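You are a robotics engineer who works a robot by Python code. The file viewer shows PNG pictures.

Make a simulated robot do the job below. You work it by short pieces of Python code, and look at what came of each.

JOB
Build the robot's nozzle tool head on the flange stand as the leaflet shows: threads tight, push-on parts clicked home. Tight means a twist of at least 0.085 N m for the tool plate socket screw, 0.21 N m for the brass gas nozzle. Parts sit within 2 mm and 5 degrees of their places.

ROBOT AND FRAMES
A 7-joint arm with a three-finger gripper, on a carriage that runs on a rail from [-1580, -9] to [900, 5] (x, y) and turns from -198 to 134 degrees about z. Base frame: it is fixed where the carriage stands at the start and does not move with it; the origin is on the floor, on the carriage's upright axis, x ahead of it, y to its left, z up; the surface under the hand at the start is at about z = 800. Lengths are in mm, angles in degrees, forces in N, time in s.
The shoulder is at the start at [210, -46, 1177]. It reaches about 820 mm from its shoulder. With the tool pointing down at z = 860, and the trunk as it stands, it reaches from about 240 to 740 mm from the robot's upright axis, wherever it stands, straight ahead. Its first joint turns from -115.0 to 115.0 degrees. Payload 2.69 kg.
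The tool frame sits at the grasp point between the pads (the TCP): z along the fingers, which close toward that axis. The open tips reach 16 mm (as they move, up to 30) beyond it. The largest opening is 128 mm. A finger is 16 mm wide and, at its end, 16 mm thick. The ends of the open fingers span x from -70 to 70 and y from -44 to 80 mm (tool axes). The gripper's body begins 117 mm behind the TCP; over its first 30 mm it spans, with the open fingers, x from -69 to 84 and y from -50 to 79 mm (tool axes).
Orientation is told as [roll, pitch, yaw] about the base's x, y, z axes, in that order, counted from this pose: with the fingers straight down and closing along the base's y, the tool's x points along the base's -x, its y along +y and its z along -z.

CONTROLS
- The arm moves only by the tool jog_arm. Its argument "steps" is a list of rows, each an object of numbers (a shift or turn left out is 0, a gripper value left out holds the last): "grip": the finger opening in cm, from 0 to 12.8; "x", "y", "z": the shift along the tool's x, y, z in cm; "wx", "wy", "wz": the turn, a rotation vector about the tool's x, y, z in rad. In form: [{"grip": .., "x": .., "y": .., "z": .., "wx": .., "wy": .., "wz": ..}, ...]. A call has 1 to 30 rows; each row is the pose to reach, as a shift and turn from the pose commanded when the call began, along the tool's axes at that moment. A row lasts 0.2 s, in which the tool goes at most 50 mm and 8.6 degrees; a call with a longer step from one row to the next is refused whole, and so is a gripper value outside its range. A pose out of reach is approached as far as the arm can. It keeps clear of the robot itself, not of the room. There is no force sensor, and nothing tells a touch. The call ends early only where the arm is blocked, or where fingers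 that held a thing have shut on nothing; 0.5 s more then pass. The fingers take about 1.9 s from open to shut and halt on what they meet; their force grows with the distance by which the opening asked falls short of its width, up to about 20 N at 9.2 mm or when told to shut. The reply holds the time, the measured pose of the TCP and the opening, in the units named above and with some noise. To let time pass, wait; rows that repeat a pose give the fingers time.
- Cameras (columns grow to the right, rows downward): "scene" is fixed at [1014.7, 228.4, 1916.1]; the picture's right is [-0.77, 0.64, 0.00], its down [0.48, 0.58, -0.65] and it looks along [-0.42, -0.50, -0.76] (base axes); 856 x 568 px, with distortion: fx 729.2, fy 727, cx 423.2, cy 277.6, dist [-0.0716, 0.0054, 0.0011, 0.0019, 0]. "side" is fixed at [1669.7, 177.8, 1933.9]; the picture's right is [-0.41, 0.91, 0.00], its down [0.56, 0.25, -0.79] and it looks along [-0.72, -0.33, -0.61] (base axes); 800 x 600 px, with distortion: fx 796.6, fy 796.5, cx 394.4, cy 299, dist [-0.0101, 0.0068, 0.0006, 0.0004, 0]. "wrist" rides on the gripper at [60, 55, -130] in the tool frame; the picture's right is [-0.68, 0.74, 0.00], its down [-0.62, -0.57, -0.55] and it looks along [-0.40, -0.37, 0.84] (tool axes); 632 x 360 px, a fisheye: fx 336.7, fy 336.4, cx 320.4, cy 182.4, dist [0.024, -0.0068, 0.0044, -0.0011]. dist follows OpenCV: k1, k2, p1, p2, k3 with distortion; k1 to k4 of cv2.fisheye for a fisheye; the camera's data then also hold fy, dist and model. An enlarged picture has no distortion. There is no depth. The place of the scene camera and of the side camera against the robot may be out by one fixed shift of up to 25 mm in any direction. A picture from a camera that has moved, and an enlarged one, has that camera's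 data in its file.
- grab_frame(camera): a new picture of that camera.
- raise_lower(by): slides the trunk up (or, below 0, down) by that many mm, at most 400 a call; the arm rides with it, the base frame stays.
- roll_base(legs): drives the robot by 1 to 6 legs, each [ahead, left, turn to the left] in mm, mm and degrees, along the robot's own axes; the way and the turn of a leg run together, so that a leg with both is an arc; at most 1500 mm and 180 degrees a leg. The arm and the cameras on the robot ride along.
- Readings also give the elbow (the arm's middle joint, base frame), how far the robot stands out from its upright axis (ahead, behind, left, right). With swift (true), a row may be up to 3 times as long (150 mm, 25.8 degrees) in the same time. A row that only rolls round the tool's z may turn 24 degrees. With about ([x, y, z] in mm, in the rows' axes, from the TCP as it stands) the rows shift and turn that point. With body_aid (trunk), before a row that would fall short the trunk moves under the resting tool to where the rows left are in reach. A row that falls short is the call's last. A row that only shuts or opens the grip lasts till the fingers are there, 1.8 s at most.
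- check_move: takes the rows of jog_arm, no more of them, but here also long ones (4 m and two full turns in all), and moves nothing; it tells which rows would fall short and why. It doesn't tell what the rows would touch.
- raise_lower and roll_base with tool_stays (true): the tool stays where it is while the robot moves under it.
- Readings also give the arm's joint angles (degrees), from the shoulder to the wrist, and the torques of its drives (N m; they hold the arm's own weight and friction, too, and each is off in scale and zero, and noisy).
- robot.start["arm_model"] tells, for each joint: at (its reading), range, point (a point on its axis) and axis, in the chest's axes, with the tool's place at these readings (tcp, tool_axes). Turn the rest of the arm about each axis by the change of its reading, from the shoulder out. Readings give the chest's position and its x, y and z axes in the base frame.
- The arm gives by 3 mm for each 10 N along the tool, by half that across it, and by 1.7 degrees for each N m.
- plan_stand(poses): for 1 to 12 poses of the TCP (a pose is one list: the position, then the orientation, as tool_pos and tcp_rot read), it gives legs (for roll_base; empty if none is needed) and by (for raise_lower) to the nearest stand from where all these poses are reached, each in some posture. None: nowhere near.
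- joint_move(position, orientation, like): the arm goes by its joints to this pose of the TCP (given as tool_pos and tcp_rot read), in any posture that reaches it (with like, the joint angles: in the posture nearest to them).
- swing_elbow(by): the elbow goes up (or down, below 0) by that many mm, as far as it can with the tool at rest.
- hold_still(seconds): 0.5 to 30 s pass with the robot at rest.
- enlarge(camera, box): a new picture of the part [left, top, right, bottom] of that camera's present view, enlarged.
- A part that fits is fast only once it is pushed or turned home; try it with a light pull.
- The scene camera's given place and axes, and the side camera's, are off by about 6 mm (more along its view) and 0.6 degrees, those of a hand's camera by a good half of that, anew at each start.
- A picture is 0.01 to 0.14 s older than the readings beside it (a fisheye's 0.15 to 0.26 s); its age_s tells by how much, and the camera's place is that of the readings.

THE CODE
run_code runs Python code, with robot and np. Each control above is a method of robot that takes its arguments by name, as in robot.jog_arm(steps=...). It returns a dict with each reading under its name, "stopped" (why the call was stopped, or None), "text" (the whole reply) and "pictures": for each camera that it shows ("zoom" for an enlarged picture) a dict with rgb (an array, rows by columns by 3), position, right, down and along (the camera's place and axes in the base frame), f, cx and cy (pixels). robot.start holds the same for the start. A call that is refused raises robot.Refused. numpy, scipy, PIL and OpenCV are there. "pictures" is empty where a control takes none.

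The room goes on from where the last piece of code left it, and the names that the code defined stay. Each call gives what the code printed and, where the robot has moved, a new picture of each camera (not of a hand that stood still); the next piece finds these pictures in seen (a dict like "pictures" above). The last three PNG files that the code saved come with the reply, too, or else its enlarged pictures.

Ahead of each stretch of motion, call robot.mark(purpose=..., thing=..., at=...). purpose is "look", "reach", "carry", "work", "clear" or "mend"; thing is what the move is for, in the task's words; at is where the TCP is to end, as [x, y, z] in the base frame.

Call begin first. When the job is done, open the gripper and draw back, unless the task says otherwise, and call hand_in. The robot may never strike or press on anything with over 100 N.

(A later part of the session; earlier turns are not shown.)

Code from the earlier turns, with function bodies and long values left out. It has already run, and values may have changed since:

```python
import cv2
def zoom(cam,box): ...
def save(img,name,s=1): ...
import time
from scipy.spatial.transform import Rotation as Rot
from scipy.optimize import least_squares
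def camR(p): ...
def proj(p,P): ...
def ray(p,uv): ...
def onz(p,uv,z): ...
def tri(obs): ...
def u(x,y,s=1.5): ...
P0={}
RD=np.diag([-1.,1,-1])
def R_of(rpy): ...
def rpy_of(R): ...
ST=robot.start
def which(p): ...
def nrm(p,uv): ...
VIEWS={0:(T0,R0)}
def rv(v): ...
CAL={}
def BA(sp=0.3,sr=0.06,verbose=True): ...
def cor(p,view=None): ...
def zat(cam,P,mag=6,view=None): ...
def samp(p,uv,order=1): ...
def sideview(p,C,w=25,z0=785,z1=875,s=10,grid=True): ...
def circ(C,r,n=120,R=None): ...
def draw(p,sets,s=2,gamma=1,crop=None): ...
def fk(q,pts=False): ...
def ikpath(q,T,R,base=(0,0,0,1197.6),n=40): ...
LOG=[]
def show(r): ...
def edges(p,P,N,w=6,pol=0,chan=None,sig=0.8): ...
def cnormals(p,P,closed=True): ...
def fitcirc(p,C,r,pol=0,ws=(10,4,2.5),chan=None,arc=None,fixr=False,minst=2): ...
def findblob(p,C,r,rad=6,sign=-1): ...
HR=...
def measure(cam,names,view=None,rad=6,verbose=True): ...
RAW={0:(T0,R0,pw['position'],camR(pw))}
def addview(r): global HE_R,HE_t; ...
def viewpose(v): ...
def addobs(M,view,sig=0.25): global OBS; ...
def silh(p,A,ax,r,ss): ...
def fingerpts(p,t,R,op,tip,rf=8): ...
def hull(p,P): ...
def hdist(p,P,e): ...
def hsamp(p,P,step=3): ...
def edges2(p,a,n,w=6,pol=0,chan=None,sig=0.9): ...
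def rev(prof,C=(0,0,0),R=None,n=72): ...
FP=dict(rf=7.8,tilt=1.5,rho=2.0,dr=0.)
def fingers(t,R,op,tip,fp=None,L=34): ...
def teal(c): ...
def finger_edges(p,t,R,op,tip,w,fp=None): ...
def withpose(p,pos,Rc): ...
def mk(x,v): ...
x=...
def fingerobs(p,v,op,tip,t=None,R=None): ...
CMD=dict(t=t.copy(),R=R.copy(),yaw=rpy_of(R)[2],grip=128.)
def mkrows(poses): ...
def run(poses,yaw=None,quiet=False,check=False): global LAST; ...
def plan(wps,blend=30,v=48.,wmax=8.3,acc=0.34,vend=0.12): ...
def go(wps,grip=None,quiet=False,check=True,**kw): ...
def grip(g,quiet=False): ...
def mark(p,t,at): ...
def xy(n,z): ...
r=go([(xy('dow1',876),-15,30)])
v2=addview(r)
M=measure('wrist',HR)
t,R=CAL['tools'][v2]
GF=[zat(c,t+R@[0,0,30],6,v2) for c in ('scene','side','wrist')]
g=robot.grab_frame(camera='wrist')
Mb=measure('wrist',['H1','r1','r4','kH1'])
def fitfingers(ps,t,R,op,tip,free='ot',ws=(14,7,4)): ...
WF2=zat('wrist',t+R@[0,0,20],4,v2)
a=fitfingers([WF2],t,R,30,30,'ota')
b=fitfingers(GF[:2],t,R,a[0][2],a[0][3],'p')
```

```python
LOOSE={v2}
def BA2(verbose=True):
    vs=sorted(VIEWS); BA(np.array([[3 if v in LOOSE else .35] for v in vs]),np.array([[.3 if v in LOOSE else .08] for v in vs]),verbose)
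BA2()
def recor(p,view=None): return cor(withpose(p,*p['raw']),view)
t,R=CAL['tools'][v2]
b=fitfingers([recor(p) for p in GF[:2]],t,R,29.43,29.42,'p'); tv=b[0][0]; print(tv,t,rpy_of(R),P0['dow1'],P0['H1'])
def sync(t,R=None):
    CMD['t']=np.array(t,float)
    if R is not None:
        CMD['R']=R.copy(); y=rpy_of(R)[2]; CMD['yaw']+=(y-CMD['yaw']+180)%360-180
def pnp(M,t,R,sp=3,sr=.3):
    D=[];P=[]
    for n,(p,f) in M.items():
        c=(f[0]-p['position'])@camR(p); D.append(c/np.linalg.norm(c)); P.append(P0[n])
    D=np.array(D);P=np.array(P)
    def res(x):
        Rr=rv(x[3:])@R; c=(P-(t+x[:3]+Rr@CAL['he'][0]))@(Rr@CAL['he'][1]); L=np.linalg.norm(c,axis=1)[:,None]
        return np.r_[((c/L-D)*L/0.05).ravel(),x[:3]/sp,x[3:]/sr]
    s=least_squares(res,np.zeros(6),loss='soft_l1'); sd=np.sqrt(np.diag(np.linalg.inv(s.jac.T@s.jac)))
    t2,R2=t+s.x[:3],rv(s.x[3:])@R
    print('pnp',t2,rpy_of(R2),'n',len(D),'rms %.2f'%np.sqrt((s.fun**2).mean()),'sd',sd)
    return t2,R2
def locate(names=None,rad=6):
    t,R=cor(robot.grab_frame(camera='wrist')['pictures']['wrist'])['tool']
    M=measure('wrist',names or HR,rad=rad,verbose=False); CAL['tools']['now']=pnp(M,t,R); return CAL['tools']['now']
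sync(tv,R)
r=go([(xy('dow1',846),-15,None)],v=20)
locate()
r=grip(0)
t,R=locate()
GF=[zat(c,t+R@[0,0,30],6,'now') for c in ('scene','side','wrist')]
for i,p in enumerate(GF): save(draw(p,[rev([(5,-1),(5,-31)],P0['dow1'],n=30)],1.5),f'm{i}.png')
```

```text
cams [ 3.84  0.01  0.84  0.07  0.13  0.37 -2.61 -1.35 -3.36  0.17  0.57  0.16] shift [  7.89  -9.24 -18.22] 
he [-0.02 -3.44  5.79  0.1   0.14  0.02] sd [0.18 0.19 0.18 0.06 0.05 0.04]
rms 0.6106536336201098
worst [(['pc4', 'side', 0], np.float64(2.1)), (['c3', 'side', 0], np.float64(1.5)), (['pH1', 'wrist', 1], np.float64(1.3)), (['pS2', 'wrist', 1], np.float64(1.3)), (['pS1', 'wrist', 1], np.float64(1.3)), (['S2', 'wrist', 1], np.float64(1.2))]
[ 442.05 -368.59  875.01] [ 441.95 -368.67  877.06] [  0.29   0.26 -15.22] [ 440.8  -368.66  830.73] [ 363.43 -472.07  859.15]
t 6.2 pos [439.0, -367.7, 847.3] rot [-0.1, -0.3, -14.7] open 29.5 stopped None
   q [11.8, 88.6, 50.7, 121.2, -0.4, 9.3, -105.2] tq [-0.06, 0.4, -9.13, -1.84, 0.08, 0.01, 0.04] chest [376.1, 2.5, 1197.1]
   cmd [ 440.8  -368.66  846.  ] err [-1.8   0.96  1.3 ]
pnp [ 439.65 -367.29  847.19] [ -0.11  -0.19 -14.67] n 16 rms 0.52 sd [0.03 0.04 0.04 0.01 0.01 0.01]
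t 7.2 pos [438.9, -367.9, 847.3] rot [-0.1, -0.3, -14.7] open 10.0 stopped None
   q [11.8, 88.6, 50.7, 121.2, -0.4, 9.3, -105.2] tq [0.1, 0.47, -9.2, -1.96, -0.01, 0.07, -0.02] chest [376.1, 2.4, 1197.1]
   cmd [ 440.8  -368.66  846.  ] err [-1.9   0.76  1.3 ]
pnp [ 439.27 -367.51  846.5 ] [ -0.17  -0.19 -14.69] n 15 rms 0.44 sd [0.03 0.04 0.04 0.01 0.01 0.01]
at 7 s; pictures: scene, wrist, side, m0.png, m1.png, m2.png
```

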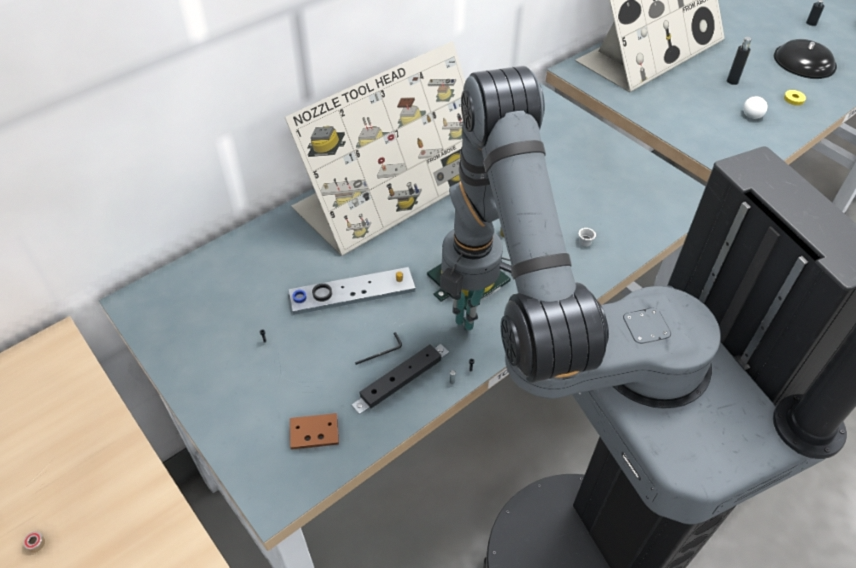

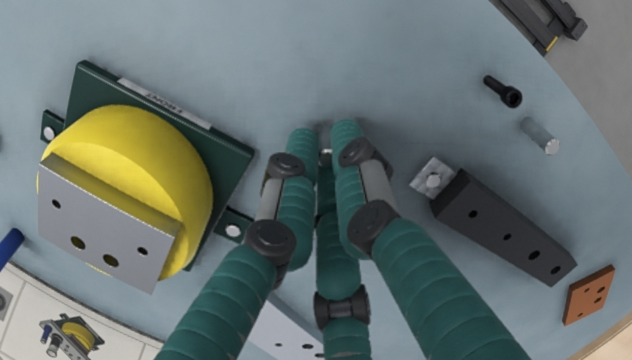

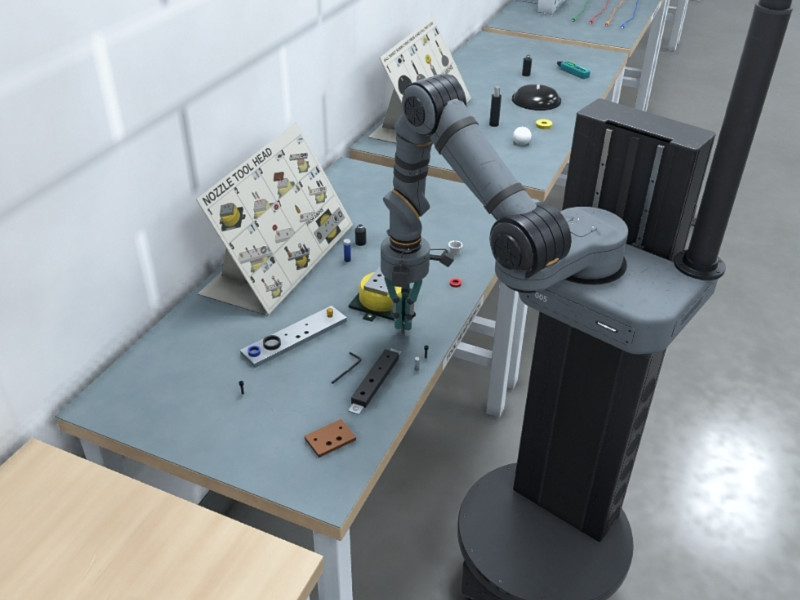

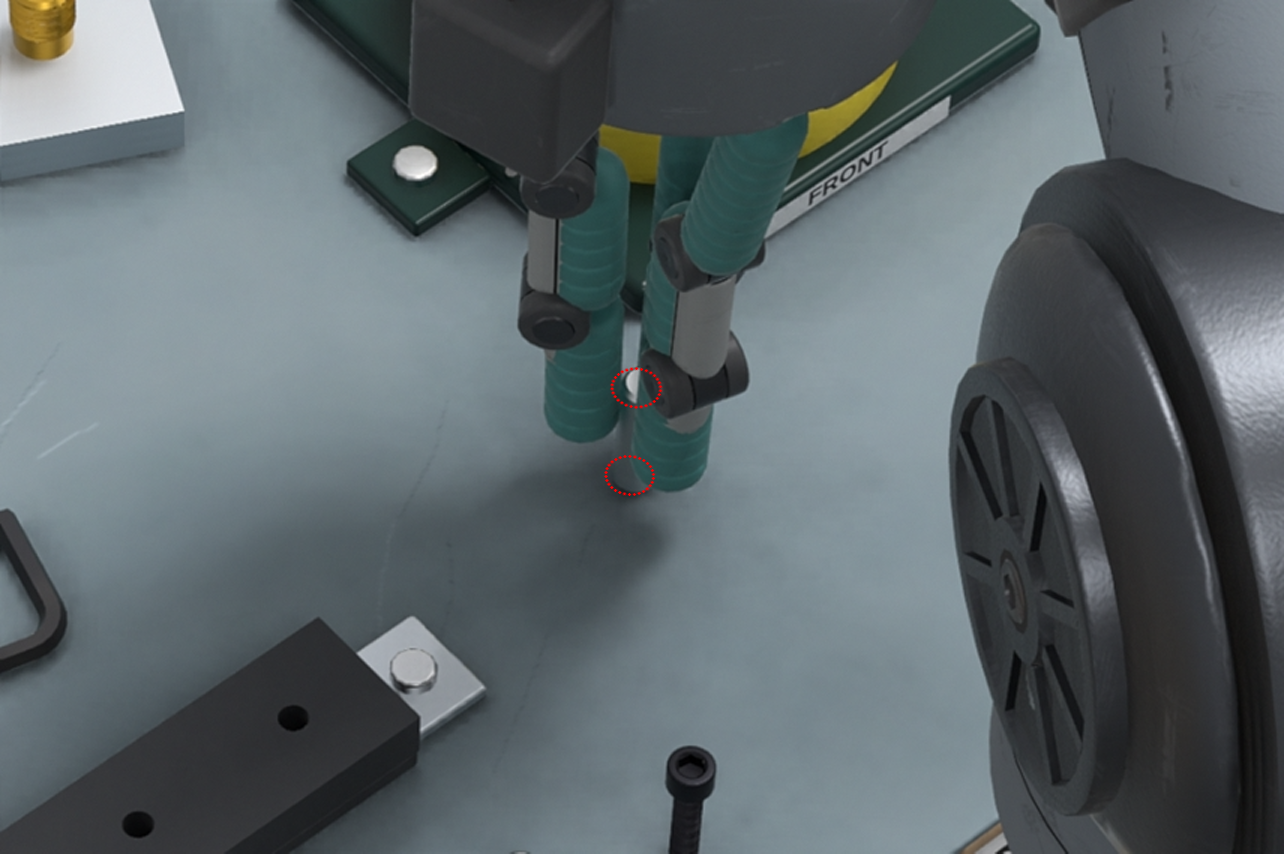

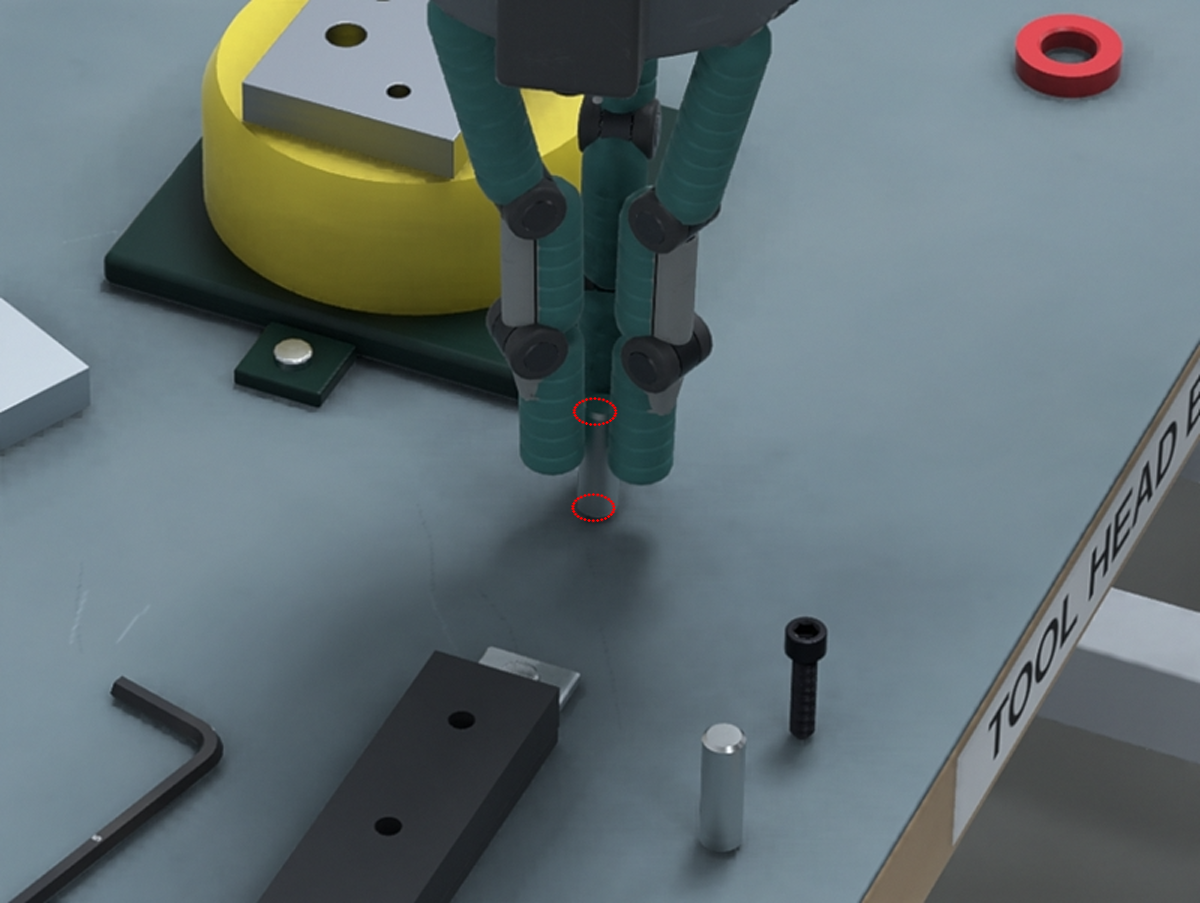

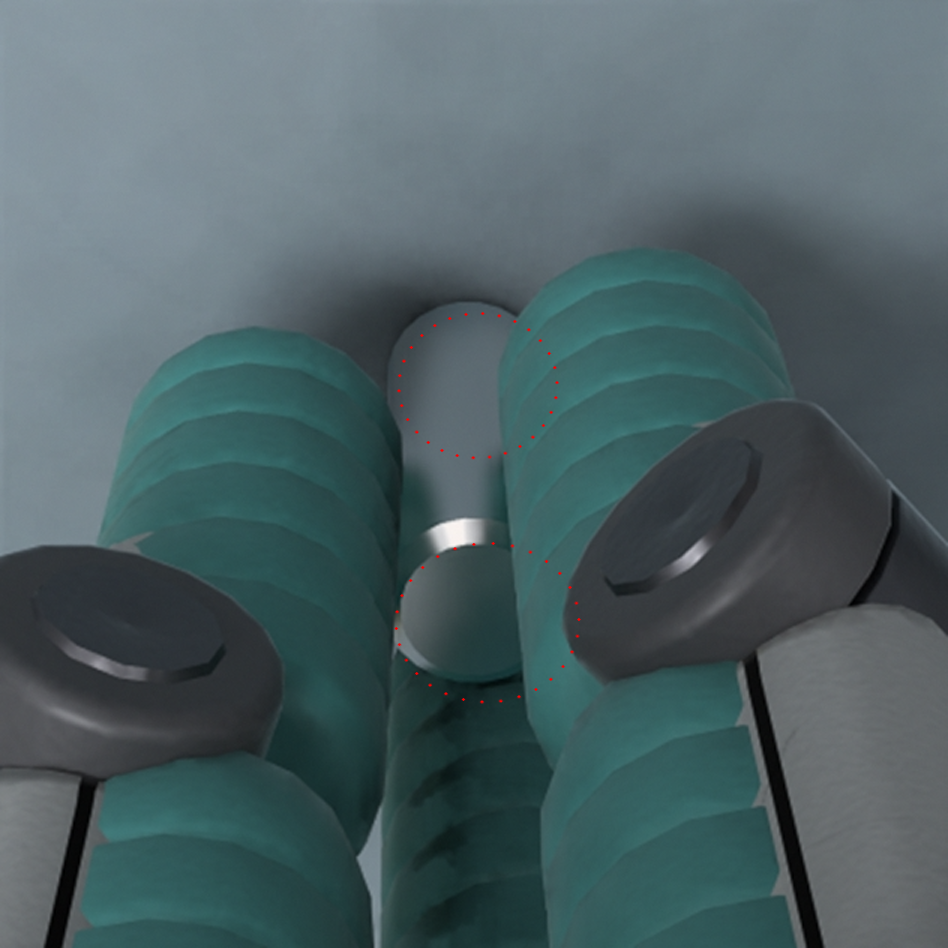

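```python
def tipz(op): return np.interp(op,[0,10,29.5,50,70,90,128],[25.9,27.4,29.42,30,29,26,16])
def fitbody(ps,model,x0,sd,occ=None,ws=(12,6,3),sel=None,minst=2.5,pol=0,verbose=True,keep=None):
    """model(x)->list of convex point sets (union outline is used)"""
    x=np.array(x0,float); x0=x.copy(); sd=np.array(sd,float)
    for w in ws:
        E=[]; B=model(x)
        for p in ps:
            ww=w*(2 if p['cam']=='wrist' else .6); ww=max(ww,2)
            for j,P in enumerate(B):
                a,n=hsamp(p,P,3 if p['cam']=='wrist' else 1.5); k=np.ones(len(a),bool)
                for i,Q in enumerate(B):
                    if i!=j: k&=hdist(p,Q,a)>1
                for Q in (occ(p) if callable(occ) else occ or []): k&=hdist(p,Q,a)>3
                if sel: k&=sel(p,a,n,j)
                if not k.any(): continue
                e,st=edges2(p,a[k],n[k],ww,pol); ok=(st>minst)&~teal(samp(p,e-2.5*n[k]))
                if keep: ok&=keep(p,e,n[k])
                if ok.any(): E.append((p,j,e[ok]))
        def res(x):
            B=model(x); r=[(x-x0)/sd*0.15]
            for p,j,e in E: r.append(hdist(p,B[j],e)*((B[j].mean(0)-p['position'])@p['along'])/p['f'])
            return np.concatenate(r)
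        s=least_squares(lambda d:res(x0+d),x-x0,loss='cauchy',f_scale=w/25,jac='3-point'); x=x0+s.x
    if verbose: print('fit',x,'d',x-x0,'med %.3f'%np.median(abs(s.fun)),[(p['cam'],len(e)) for p,j,e in E])
    fitbody.E=E; fitbody.B=model(x)
    return x
def view(ps,C,half=25,size=600,B=None,E=None,sets=(),gamma=.7,name='m0.png'):
    ims=[]
    for p in ps:
        c=proj(p,C)[0]; h=half*p['f']/((np.array(C)-p['position'])@p['along']); s=size/2/h
        A=np.array([[s,0,size/2-s*c[0]],[0,s,size/2-s*c[1]]])
        im=cv2.warpAffine(p['rgb'],A,(size,size),flags=cv2.INTER_CUBIC); im=(255*(im/255)**gamma).astype(np.uint8).copy()
        def dots(uv,col):
            for q in uv*s+A[:,2]:
                if np.all(abs(q)<1e4): cv2.circle(im,(int(q[0]*16),int(q[1]*16)),13,col,-1,cv2.LINE_AA,4)
        for P in B or []: dots(hsamp(p,P,9/s)[0],(255,0,0))
        for q,j,e in E or []:
            if q is p: dots(e,(255,255,0))
        for i,S in enumerate(sets): dots(proj(p,S),[(0,255,0),(255,0,255),(0,255,255)][i%3])
        ims.append(im)
    save(np.hstack(ims),name)
DOW=[(4,0),(5,1),(5,31),(4,32)]
ZT=798.8
a=fitfingers([GF[2]],t,R,10,27.4,'ota'); print(a[0][2:],a[1:])
f=fitcirc(GF[2],xy(t,ZT+32),4,ws=(8,4,3),arc=(-60,60),fixr=True); print('top',R.T@(f[0]-t),f[1:])
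f=fitcirc(GF[2],xy(t,ZT+32),4,ws=(8,4,3),arc=(150,210),fixr=True); print('top',R.T@(f[0]-t),f[1:])
x=fitbody(GF[2:],lambda x:[rev(DOW,[x[0],x[1],ZT],R@RD)],t[:2],[2,2],occ=fingers(t,R,10,27.4,L=70)); 
HELD=R.T@(xy(x,ZT)-t); print('bottom in tool',HELD)
# the true commanded pose, in the cameras' frame
sync([439.4,-368.1,846.5],R_of([-.15,-.15,-14.78]))
mark('carry','first dowel pin',xy('H1',895))
r=go([(xy(CMD['t'],935),None,None),(xy('H1',935),None,None),(xy('H1',859.15+47.7+3),-15,None)],blend=[35,22],grip=0)
FL=['H1','H2','S1','S2','r1','r2','r3','r4','pH1','pH2','pS1','pS2','kH1','kH2']
t,R=locate(FL,4); print('tip',t+R@HELD-P0['H1'])
GF=[zat(c,t+R@HELD,6,'now') for c in ('scene','side','wrist')]
view(GF,P0['H1'],20,B=[rev(DOW,t+R@HELD,R@RD)],sets=[circ(P0['H1'],5.15,40)])
```

```text
(np.float64(8.78923823135747), np.float64(27.496473607839512), {'rf': 7.9, 'tilt': np.float64(1.0968346346956293), 'rho': 1.8, 'dr': 0.0}) (np.float64(0.028248649356910065), 136)
top [-0.11 -0.21 15.7 ] (np.float64(4.0), np.float64(0.009877585927704047), np.float64(0.24444444444444444))
Traceback (most recent call last):
  File "code24", line 47, in <module>
    f=fitcirc(GF[2],xy(t,ZT+32),4,ws=(8,4,3),arc=(150,210),fixr=True); print('top',R.T@(f[0]-t),f[1:])
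                                                                                        ~^^^
TypeError: 'NoneType' object is not subscriptable
at 7 s; pictures: none, as the robot has not moved
```

```python
x=fitbody(GF[2:],lambda x:[rev(DOW,[x[0],x[1],ZT],R@RD)],t[:2],[2,2],occ=fingers(t,R,8.8,27.5,L=70)); 
HELD=R.T@(xy(x,ZT)-t); print('bottom in tool',HELD)
assert np.linalg.norm(HELD[:2])<1
sync([439.4,-368.1,846.5],R_of([-.15,-.15,-14.78]))
mark('carry','first dowel pin',xy('H1',895))
r=go([(xy(CMD['t'],935),None,None),(xy('H1',935),None,None),(xy('H1',859.15+47.7+3),-15,None)],blend=[35,22],grip=0)
FL=['H1','H2','S1','S2','r1','r2','r3','r4','pH1','pH2','pS1','pS2','kH1','kH2']
t,R=locate(FL,4); print('tip',t+R@HELD-P0['H1'])
GF=[zat(c,t+R@HELD,6,'now') for c in ('scene','side','wrist')]
view(GF,P0['H1'],20,B=[rev(DOW,t+R@HELD,R@RD)],sets=[circ(P0['H1'],5.15,40)])
```

```text
fit [ 439.8  -368.38] d [ 0.54 -0.88] med 0.010 [('wrist', 41)]
bottom in tool [-0.58 -0.57 47.7 ]
t 9.3 pos [362.6, -472.8, 910.3] rot [0.1, -0.3, -15.2] open 10.0 stopped None
   q [31.3, 70.9, 46.8, 100.6, -9.2, 37.8, -112.5] tq [0.49, -0.12, -10.05, -3.6, -0.05, 0.12, 0.04] chest [376.1, 2.3, 1197.1]
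   cmd [ 363.43 -472.07  909.85] err [-0.83 -0.73  0.45]
pnp [ 363.3  -473.28  911.24] [ -0.12  -0.16 -14.65] n 7 rms 0.54 sd [0.05 0.15 0.23 0.11 0.04 0.02]
tip [ 0.39 -2.03  4.39]
at 9 s; pictures: scene, wrist, side, m0.png
```

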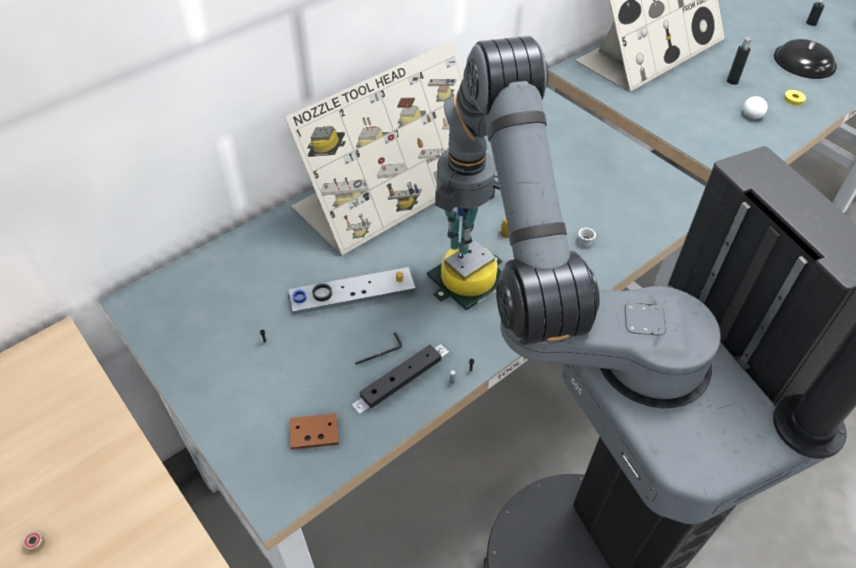

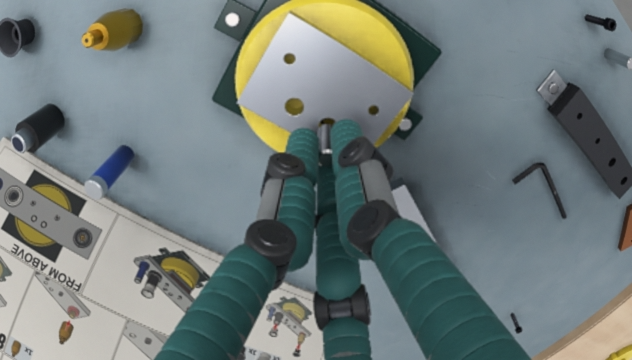

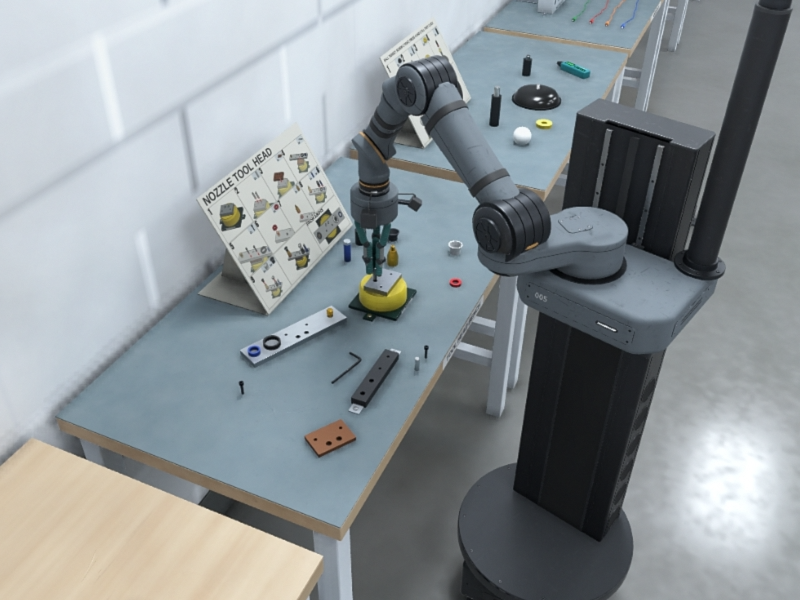

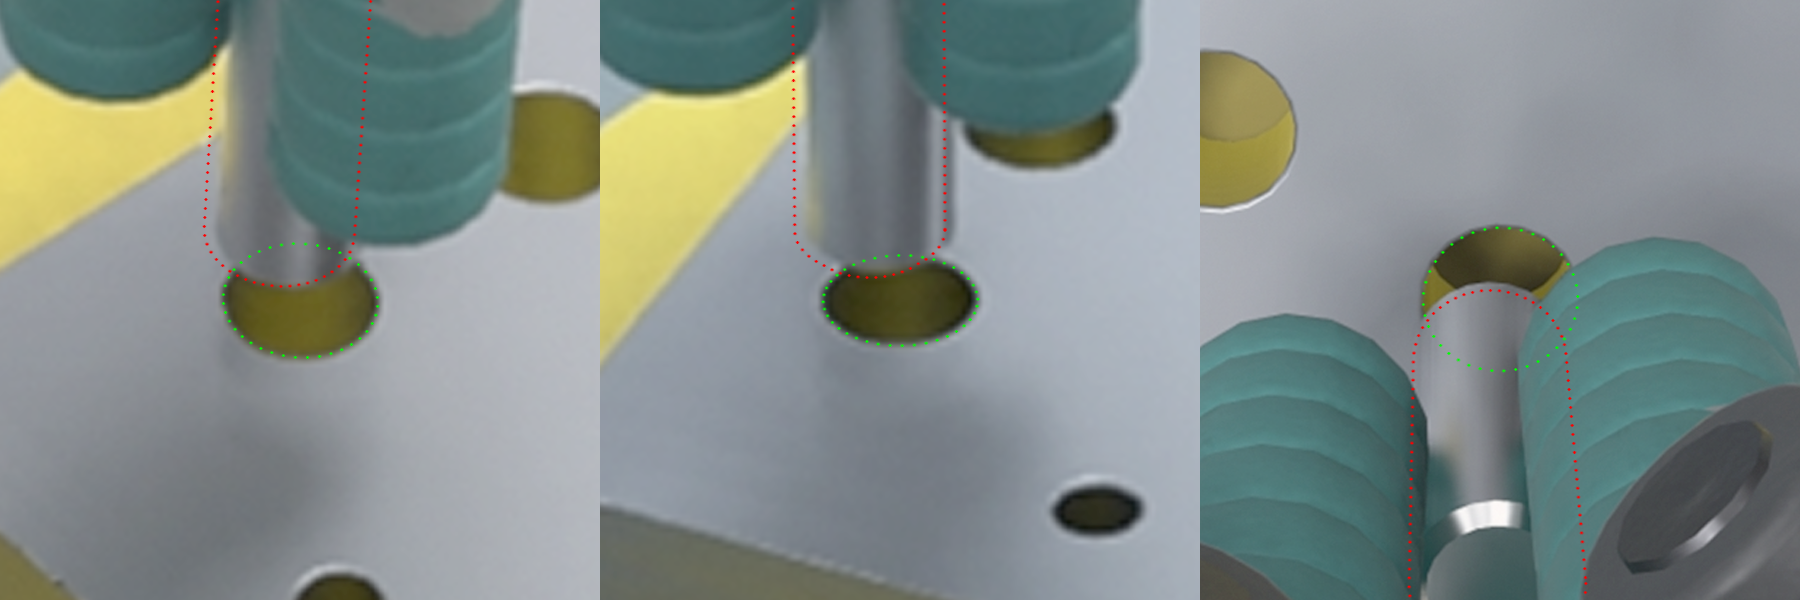

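```python
x=fitbody(GF,lambda x:[rev(DOW,x,R@RD)],t+R@[0,0,47.7],[2,2,1],occ=fingers(t,R,8.8,27.5,L=70),ws=(5,3,2))
print('tip-hole',x-P0['H1'],'held',R.T@(x-t))
HELD=R.T@(x-t)
def nudge(d,dyaw=0,n=1,hold=1,g=None,drot=(0,0),quiet=False):
    ps=[(CMD['t']+np.array(d)*(k+1)/n,rv(np.r_[drot,dyaw]*(k+1)/n)@CMD['R'],None) for k in range(n)]
    ps+=[(ps[-1][0],ps[-1][1],g)]*hold
    return run(ps,CMD['yaw']+dyaw,quiet)
d=P0['H1']+[0,0,1.0]-x
r=nudge(d)
t,R=locate(FL,4); print('tip',t+R@HELD-P0['H1'])
GF=[zat(c,t+R@HELD,6,'now') for c in ('scene','side','wrist')]
view(GF,P0['H1'],20,B=[rev(DOW,t+R@HELD,R@RD)],sets=[circ(P0['H1'],5.15,40)])
```

```text
fit [ 363.46 -473.36  863.94] d [0.07 0.05 0.39] med 0.093 [('scene', 51), ('side', 47), ('wrist', 32)]
tip-hole [ 0.04 -1.29  4.79] held [-0.05  0.06 47.31]
t 9.8 pos [364.5, -472.0, 907.2] rot [0.1, -0.3, -15.2] open 10.0 stopped None
   q [31.2, 71.1, 47.2, 100.8, -9.0, 37.1, -112.3] tq [-0.28, 0.55, -10.48, -3.29, 0.1, 0.02, 0.07] chest [376.1, 2.3, 1197.1]
   cmd [ 363.39 -470.78  906.06] err [ 1.11 -1.22  1.14]
pnp [ 363.35 -473.    910.13] [ -0.1   -0.2  -15.12] n 7 rms 0.24 sd [0.05 0.16 0.24 0.12 0.03 0.02]
tip [ 0.12 -1.01  3.67]
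at 10 s; pictures: scene, wrist, side, m0.png
```

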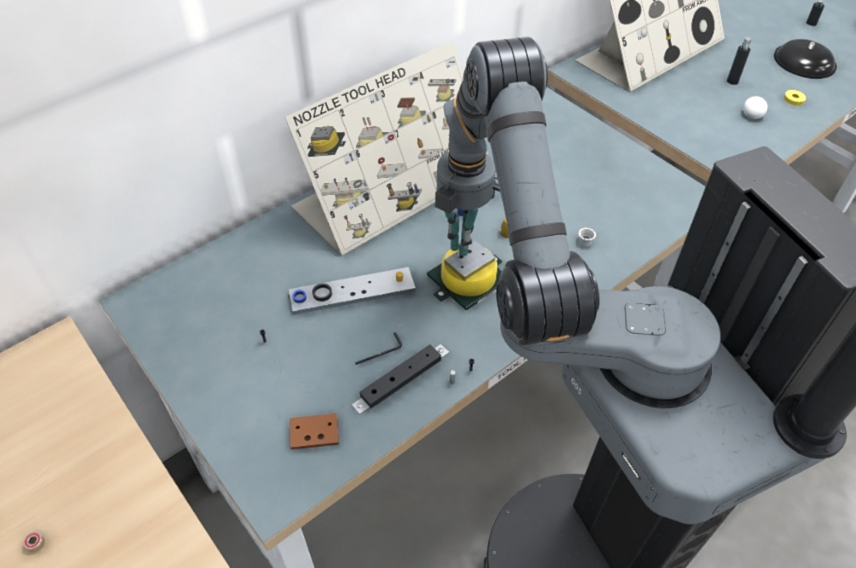

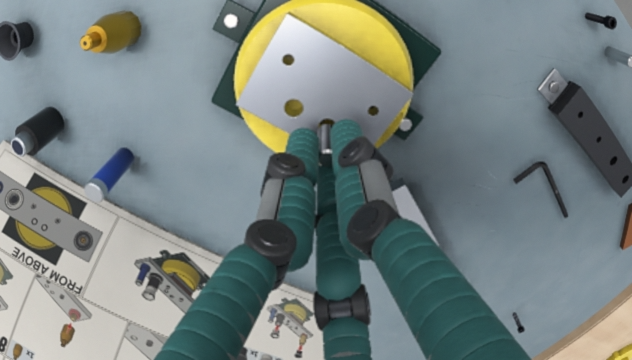

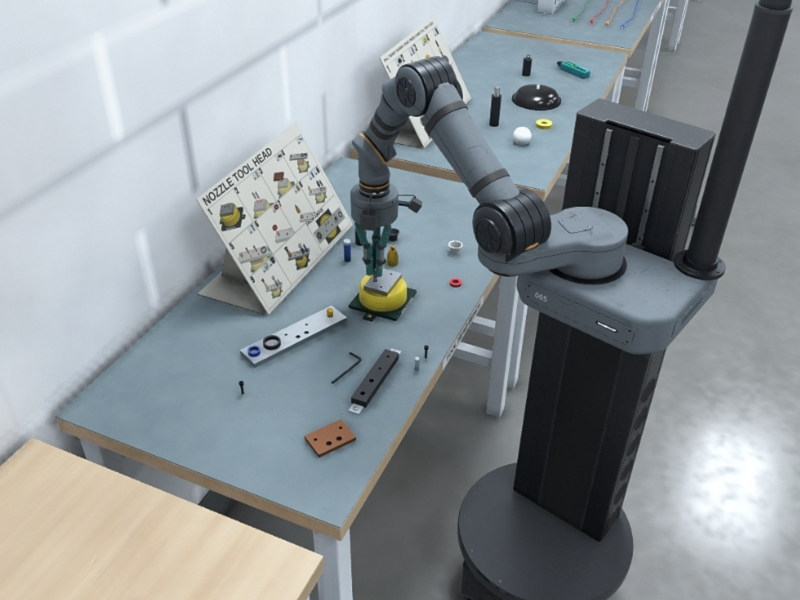

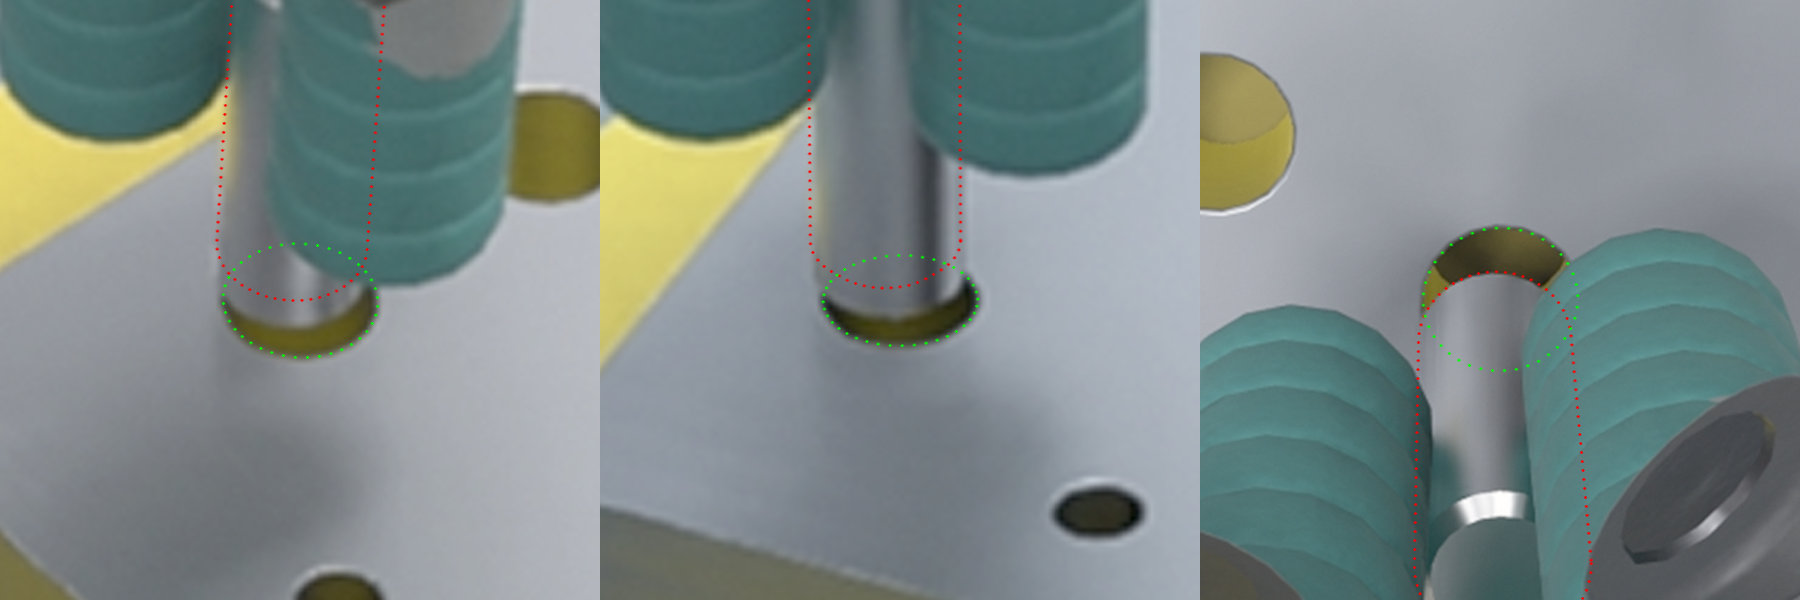

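```python
time.sleep(0.6)
t,R=locate(FL,4); print('tip',t+R@HELD-P0['H1'])
GF=[zat(c,t+R@HELD,6,'now') for c in ('scene','side','wrist')]
print([p['age_s'] for p in GF])
x=fitbody(GF[:2],lambda x:[rev(DOW,x,R@RD)],P0['H1']+[0,-.5,1.5],[2,2,1],occ=fingers(P0['H1']+[0,-.5,1.5+47.3],R,8.8,27.5,L=70),ws=(5,3,2)); print(x-P0['H1'])
b=fitfingers(GF[:2],x-R@HELD,R,8.9,27.5,'p'); print(b[0][0],b[0][0]+R@HELD-P0['H1'],b[1:])
view(GF,P0['H1'],20,B=fitbody.B,sets=[circ(P0['H1'],5.15,40)])
```

```text
pnp [ 363.35 -473.    910.12] [ -0.1   -0.2  -15.12] n 7 rms 0.24 sd [0.05 0.16 0.24 0.12 0.03 0.02]
tip [ 0.12 -1.01  3.67]
[0.095, 0.081, 0.226]
fit [ 363.63 -472.67  860.5 ] d [ 0.2  -0.1  -0.15] med 0.068 [('scene', 49), ('side', 51)]
[ 0.2  -0.6   1.35]
[ 363.48 -472.94  907.19] [ 0.25 -0.95  0.74] (np.float64(0.062434482865278036), 143)
at 10 s; pictures: m0.png
```

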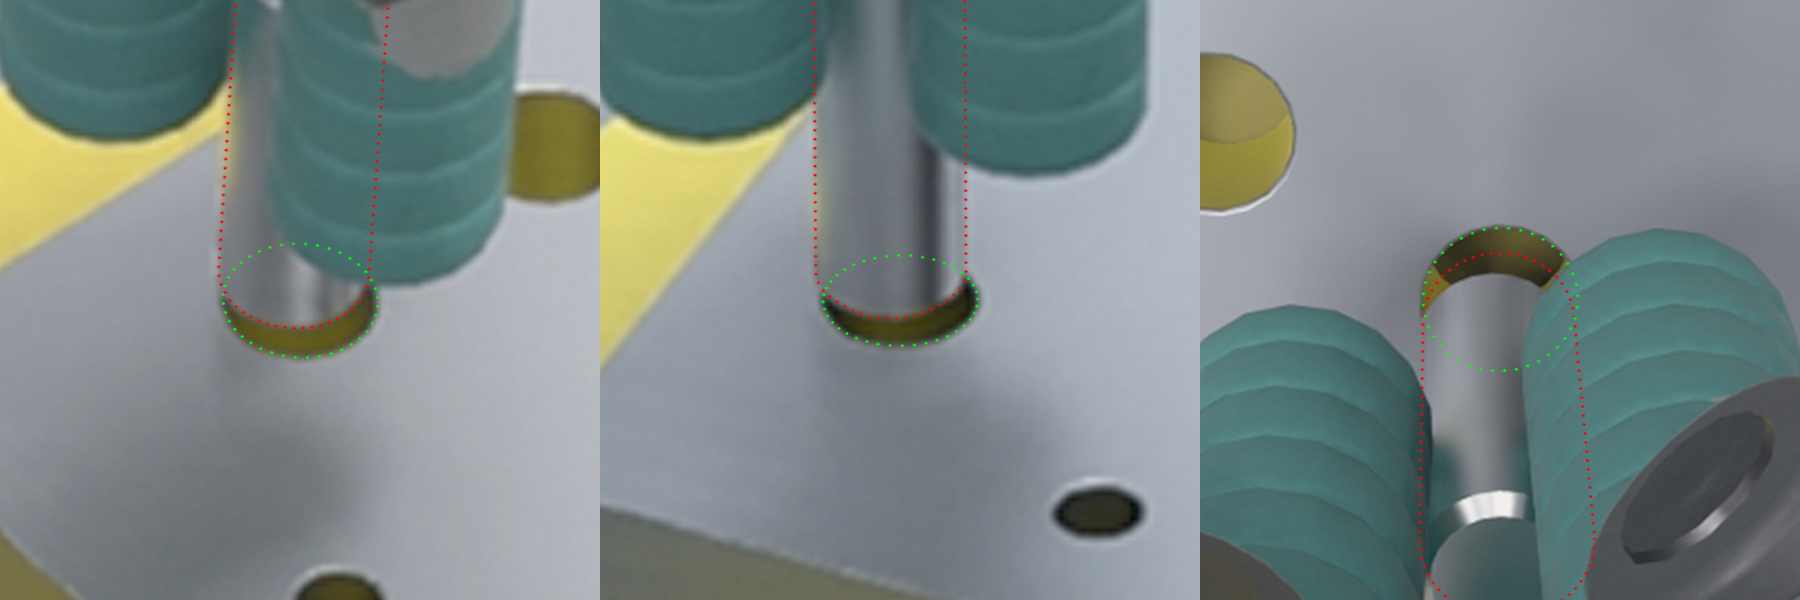

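```python
def seq(ds,g=None,hold=0,quiet=False):
    """ds: offsets (dx,dy,dz[,dyaw]) in base axes from the commanded pose"""
    ds=[np.r_[d,0][:4] for d in ds]
    ps=[(CMD['t']+d[:3],rv([0,0,d[3]])@CMD['R'],None) for d in ds]
    ps+=[(ps[-1][0],ps[-1][1],None)]*hold
    if g is not None: ps.append((ps[-1][0],ps[-1][1],g))
    return run(ps,CMD['yaw']+ds[-1][3],quiet)
mark('work','first dowel pin into the flange',xy('H1',894.5))
r=seq([(-.2,.7,-.5),(-.2,.7,-2),(-.2,.7,-4),(-.2,.7,-7),(-.2,.7,-9)],hold=2)
t,R=locate(FL,4); print('tip',t+R@HELD-P0['H1'])
GF=[zat(c,t+R@HELD,6,'now') for c in ('scene','side','wrist')]
view(GF,P0['H1'],20,B=[rev(DOW,t+R@HELD,R@RD)],sets=[circ(P0['H1'],5.15,40),circ(t+R@(HELD-[0,0,32]),4,30)])
```

```text
t 11.3 pos [362.9, -472.2, 896.2] rot [0.1, -0.3, -15.2] open 10.0 stopped None
   q [31.1, 71.3, 48.7, 100.7, -8.5, 35.5, -112.1] tq [0.05, 0.53, -10.1, -3.22, 0.03, 0.1, 0.03] chest [376.1, 2.3, 1197.1]
   cmd [ 363.19 -470.08  897.06] err [-0.29 -2.12 -0.86]
pnp [ 363.44 -471.64  897.59] [ -0.09  -0.26 -15.14] n 7 rms 0.30 sd [0.05 0.12 0.2  0.11 0.03 0.02]
tip [ 0.26  0.35 -8.87]
at 11 s; pictures: scene, wrist, side, m0.png
```

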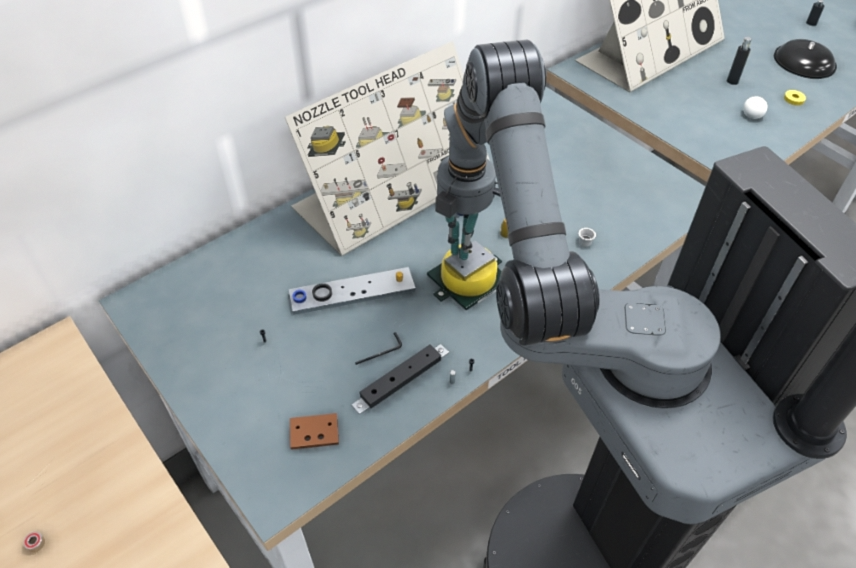

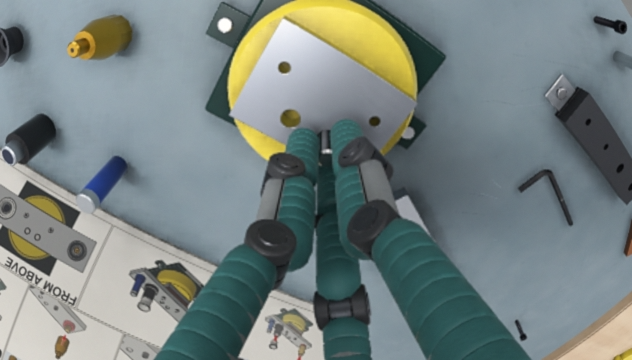

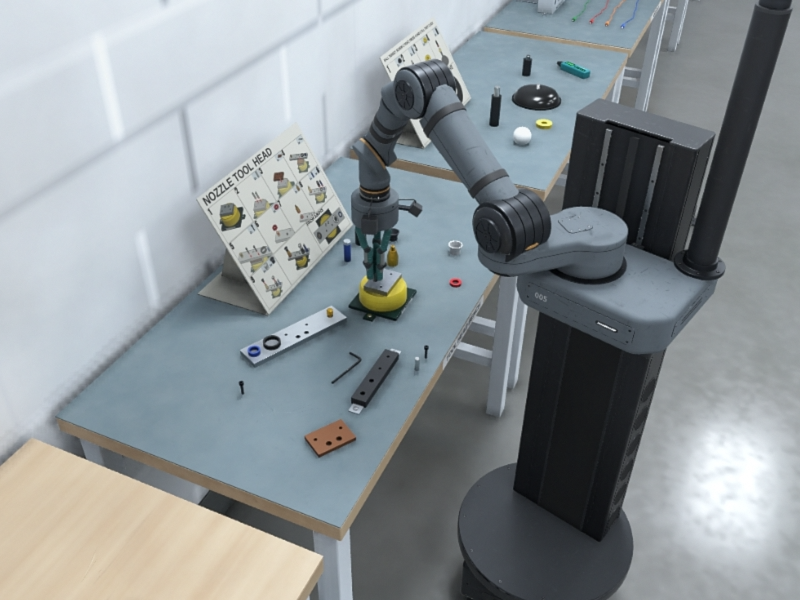

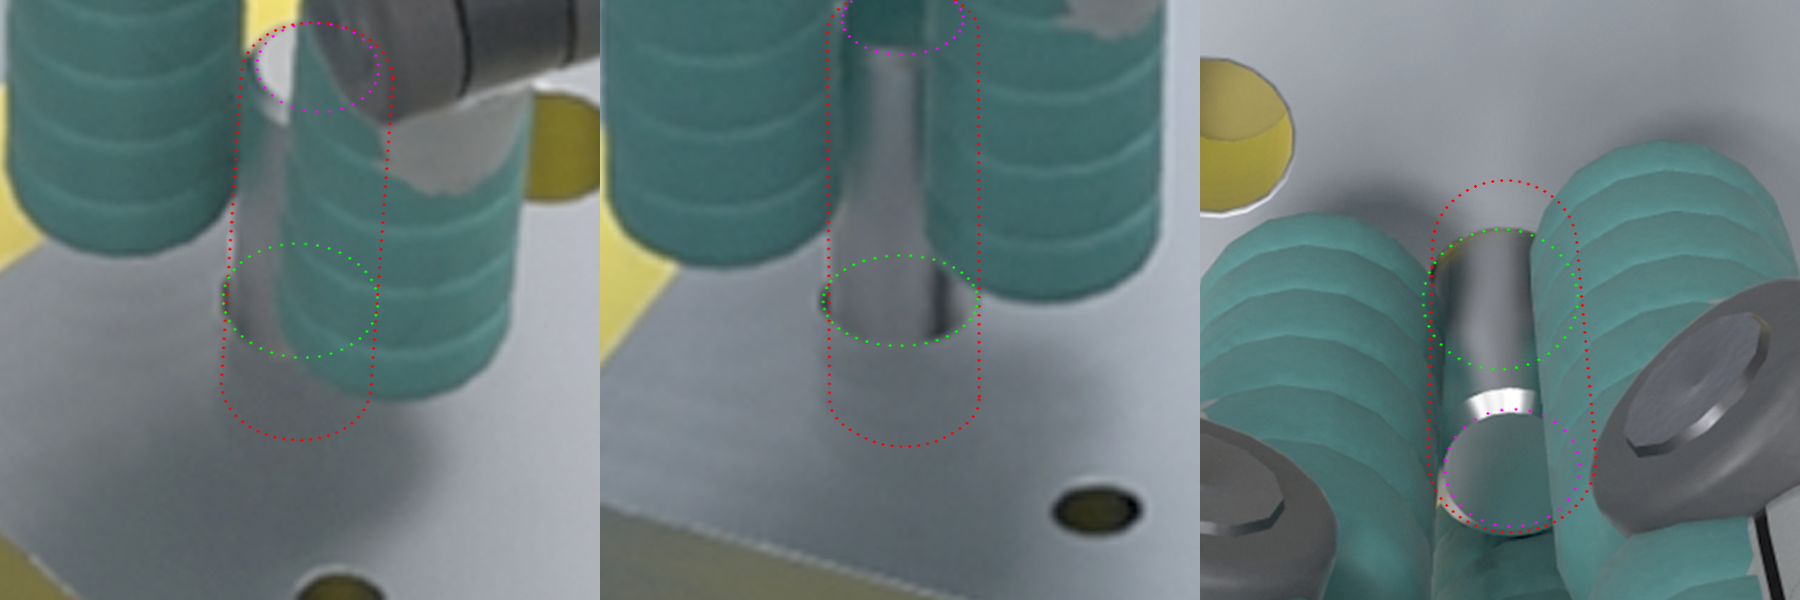

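```python
r=seq([(-.1,-.5,-2.5),(-.1,-.5,-5),(-.1,-.5,-7)],hold=3)
t,R=locate(FL,4); print('tip',t+R@HELD-P0['H1'])
GF=[zat(c,t+R@HELD,6,'now') for c in ('scene','side','wrist')]
view(GF,P0['H1']+[-5,0,5],25,sets=[circ(P0['H2']-[0,0,12],5.15,40),circ(t+R@(HELD-[0,0,32]),4,30)])
```

```text
t 12.6 pos [363.8, -471.5, 893.7] rot [-0.2, -0.4, -15.1] open 10.0 stopped None
   q [31.0, 71.4, 49.3, 100.6, -8.1, 34.8, -112.2] tq [1.01, 0.79, -8.06, -2.55, -0.37, 0.01, 0.04] chest [376.2, 1.9, 1196.9]
   cmd [ 363.09 -470.58  890.06] err [ 0.71 -0.92  3.64]
pnp [ 363.14 -471.53  894.4 ] [ -0.2   -0.33 -15.17] n 7 rms 0.28 sd [0.05 0.12 0.2  0.11 0.03 0.02]
tip [ -0.     0.35 -12.06]
at 13 s; pictures: scene, wrist, side, m0.png
```

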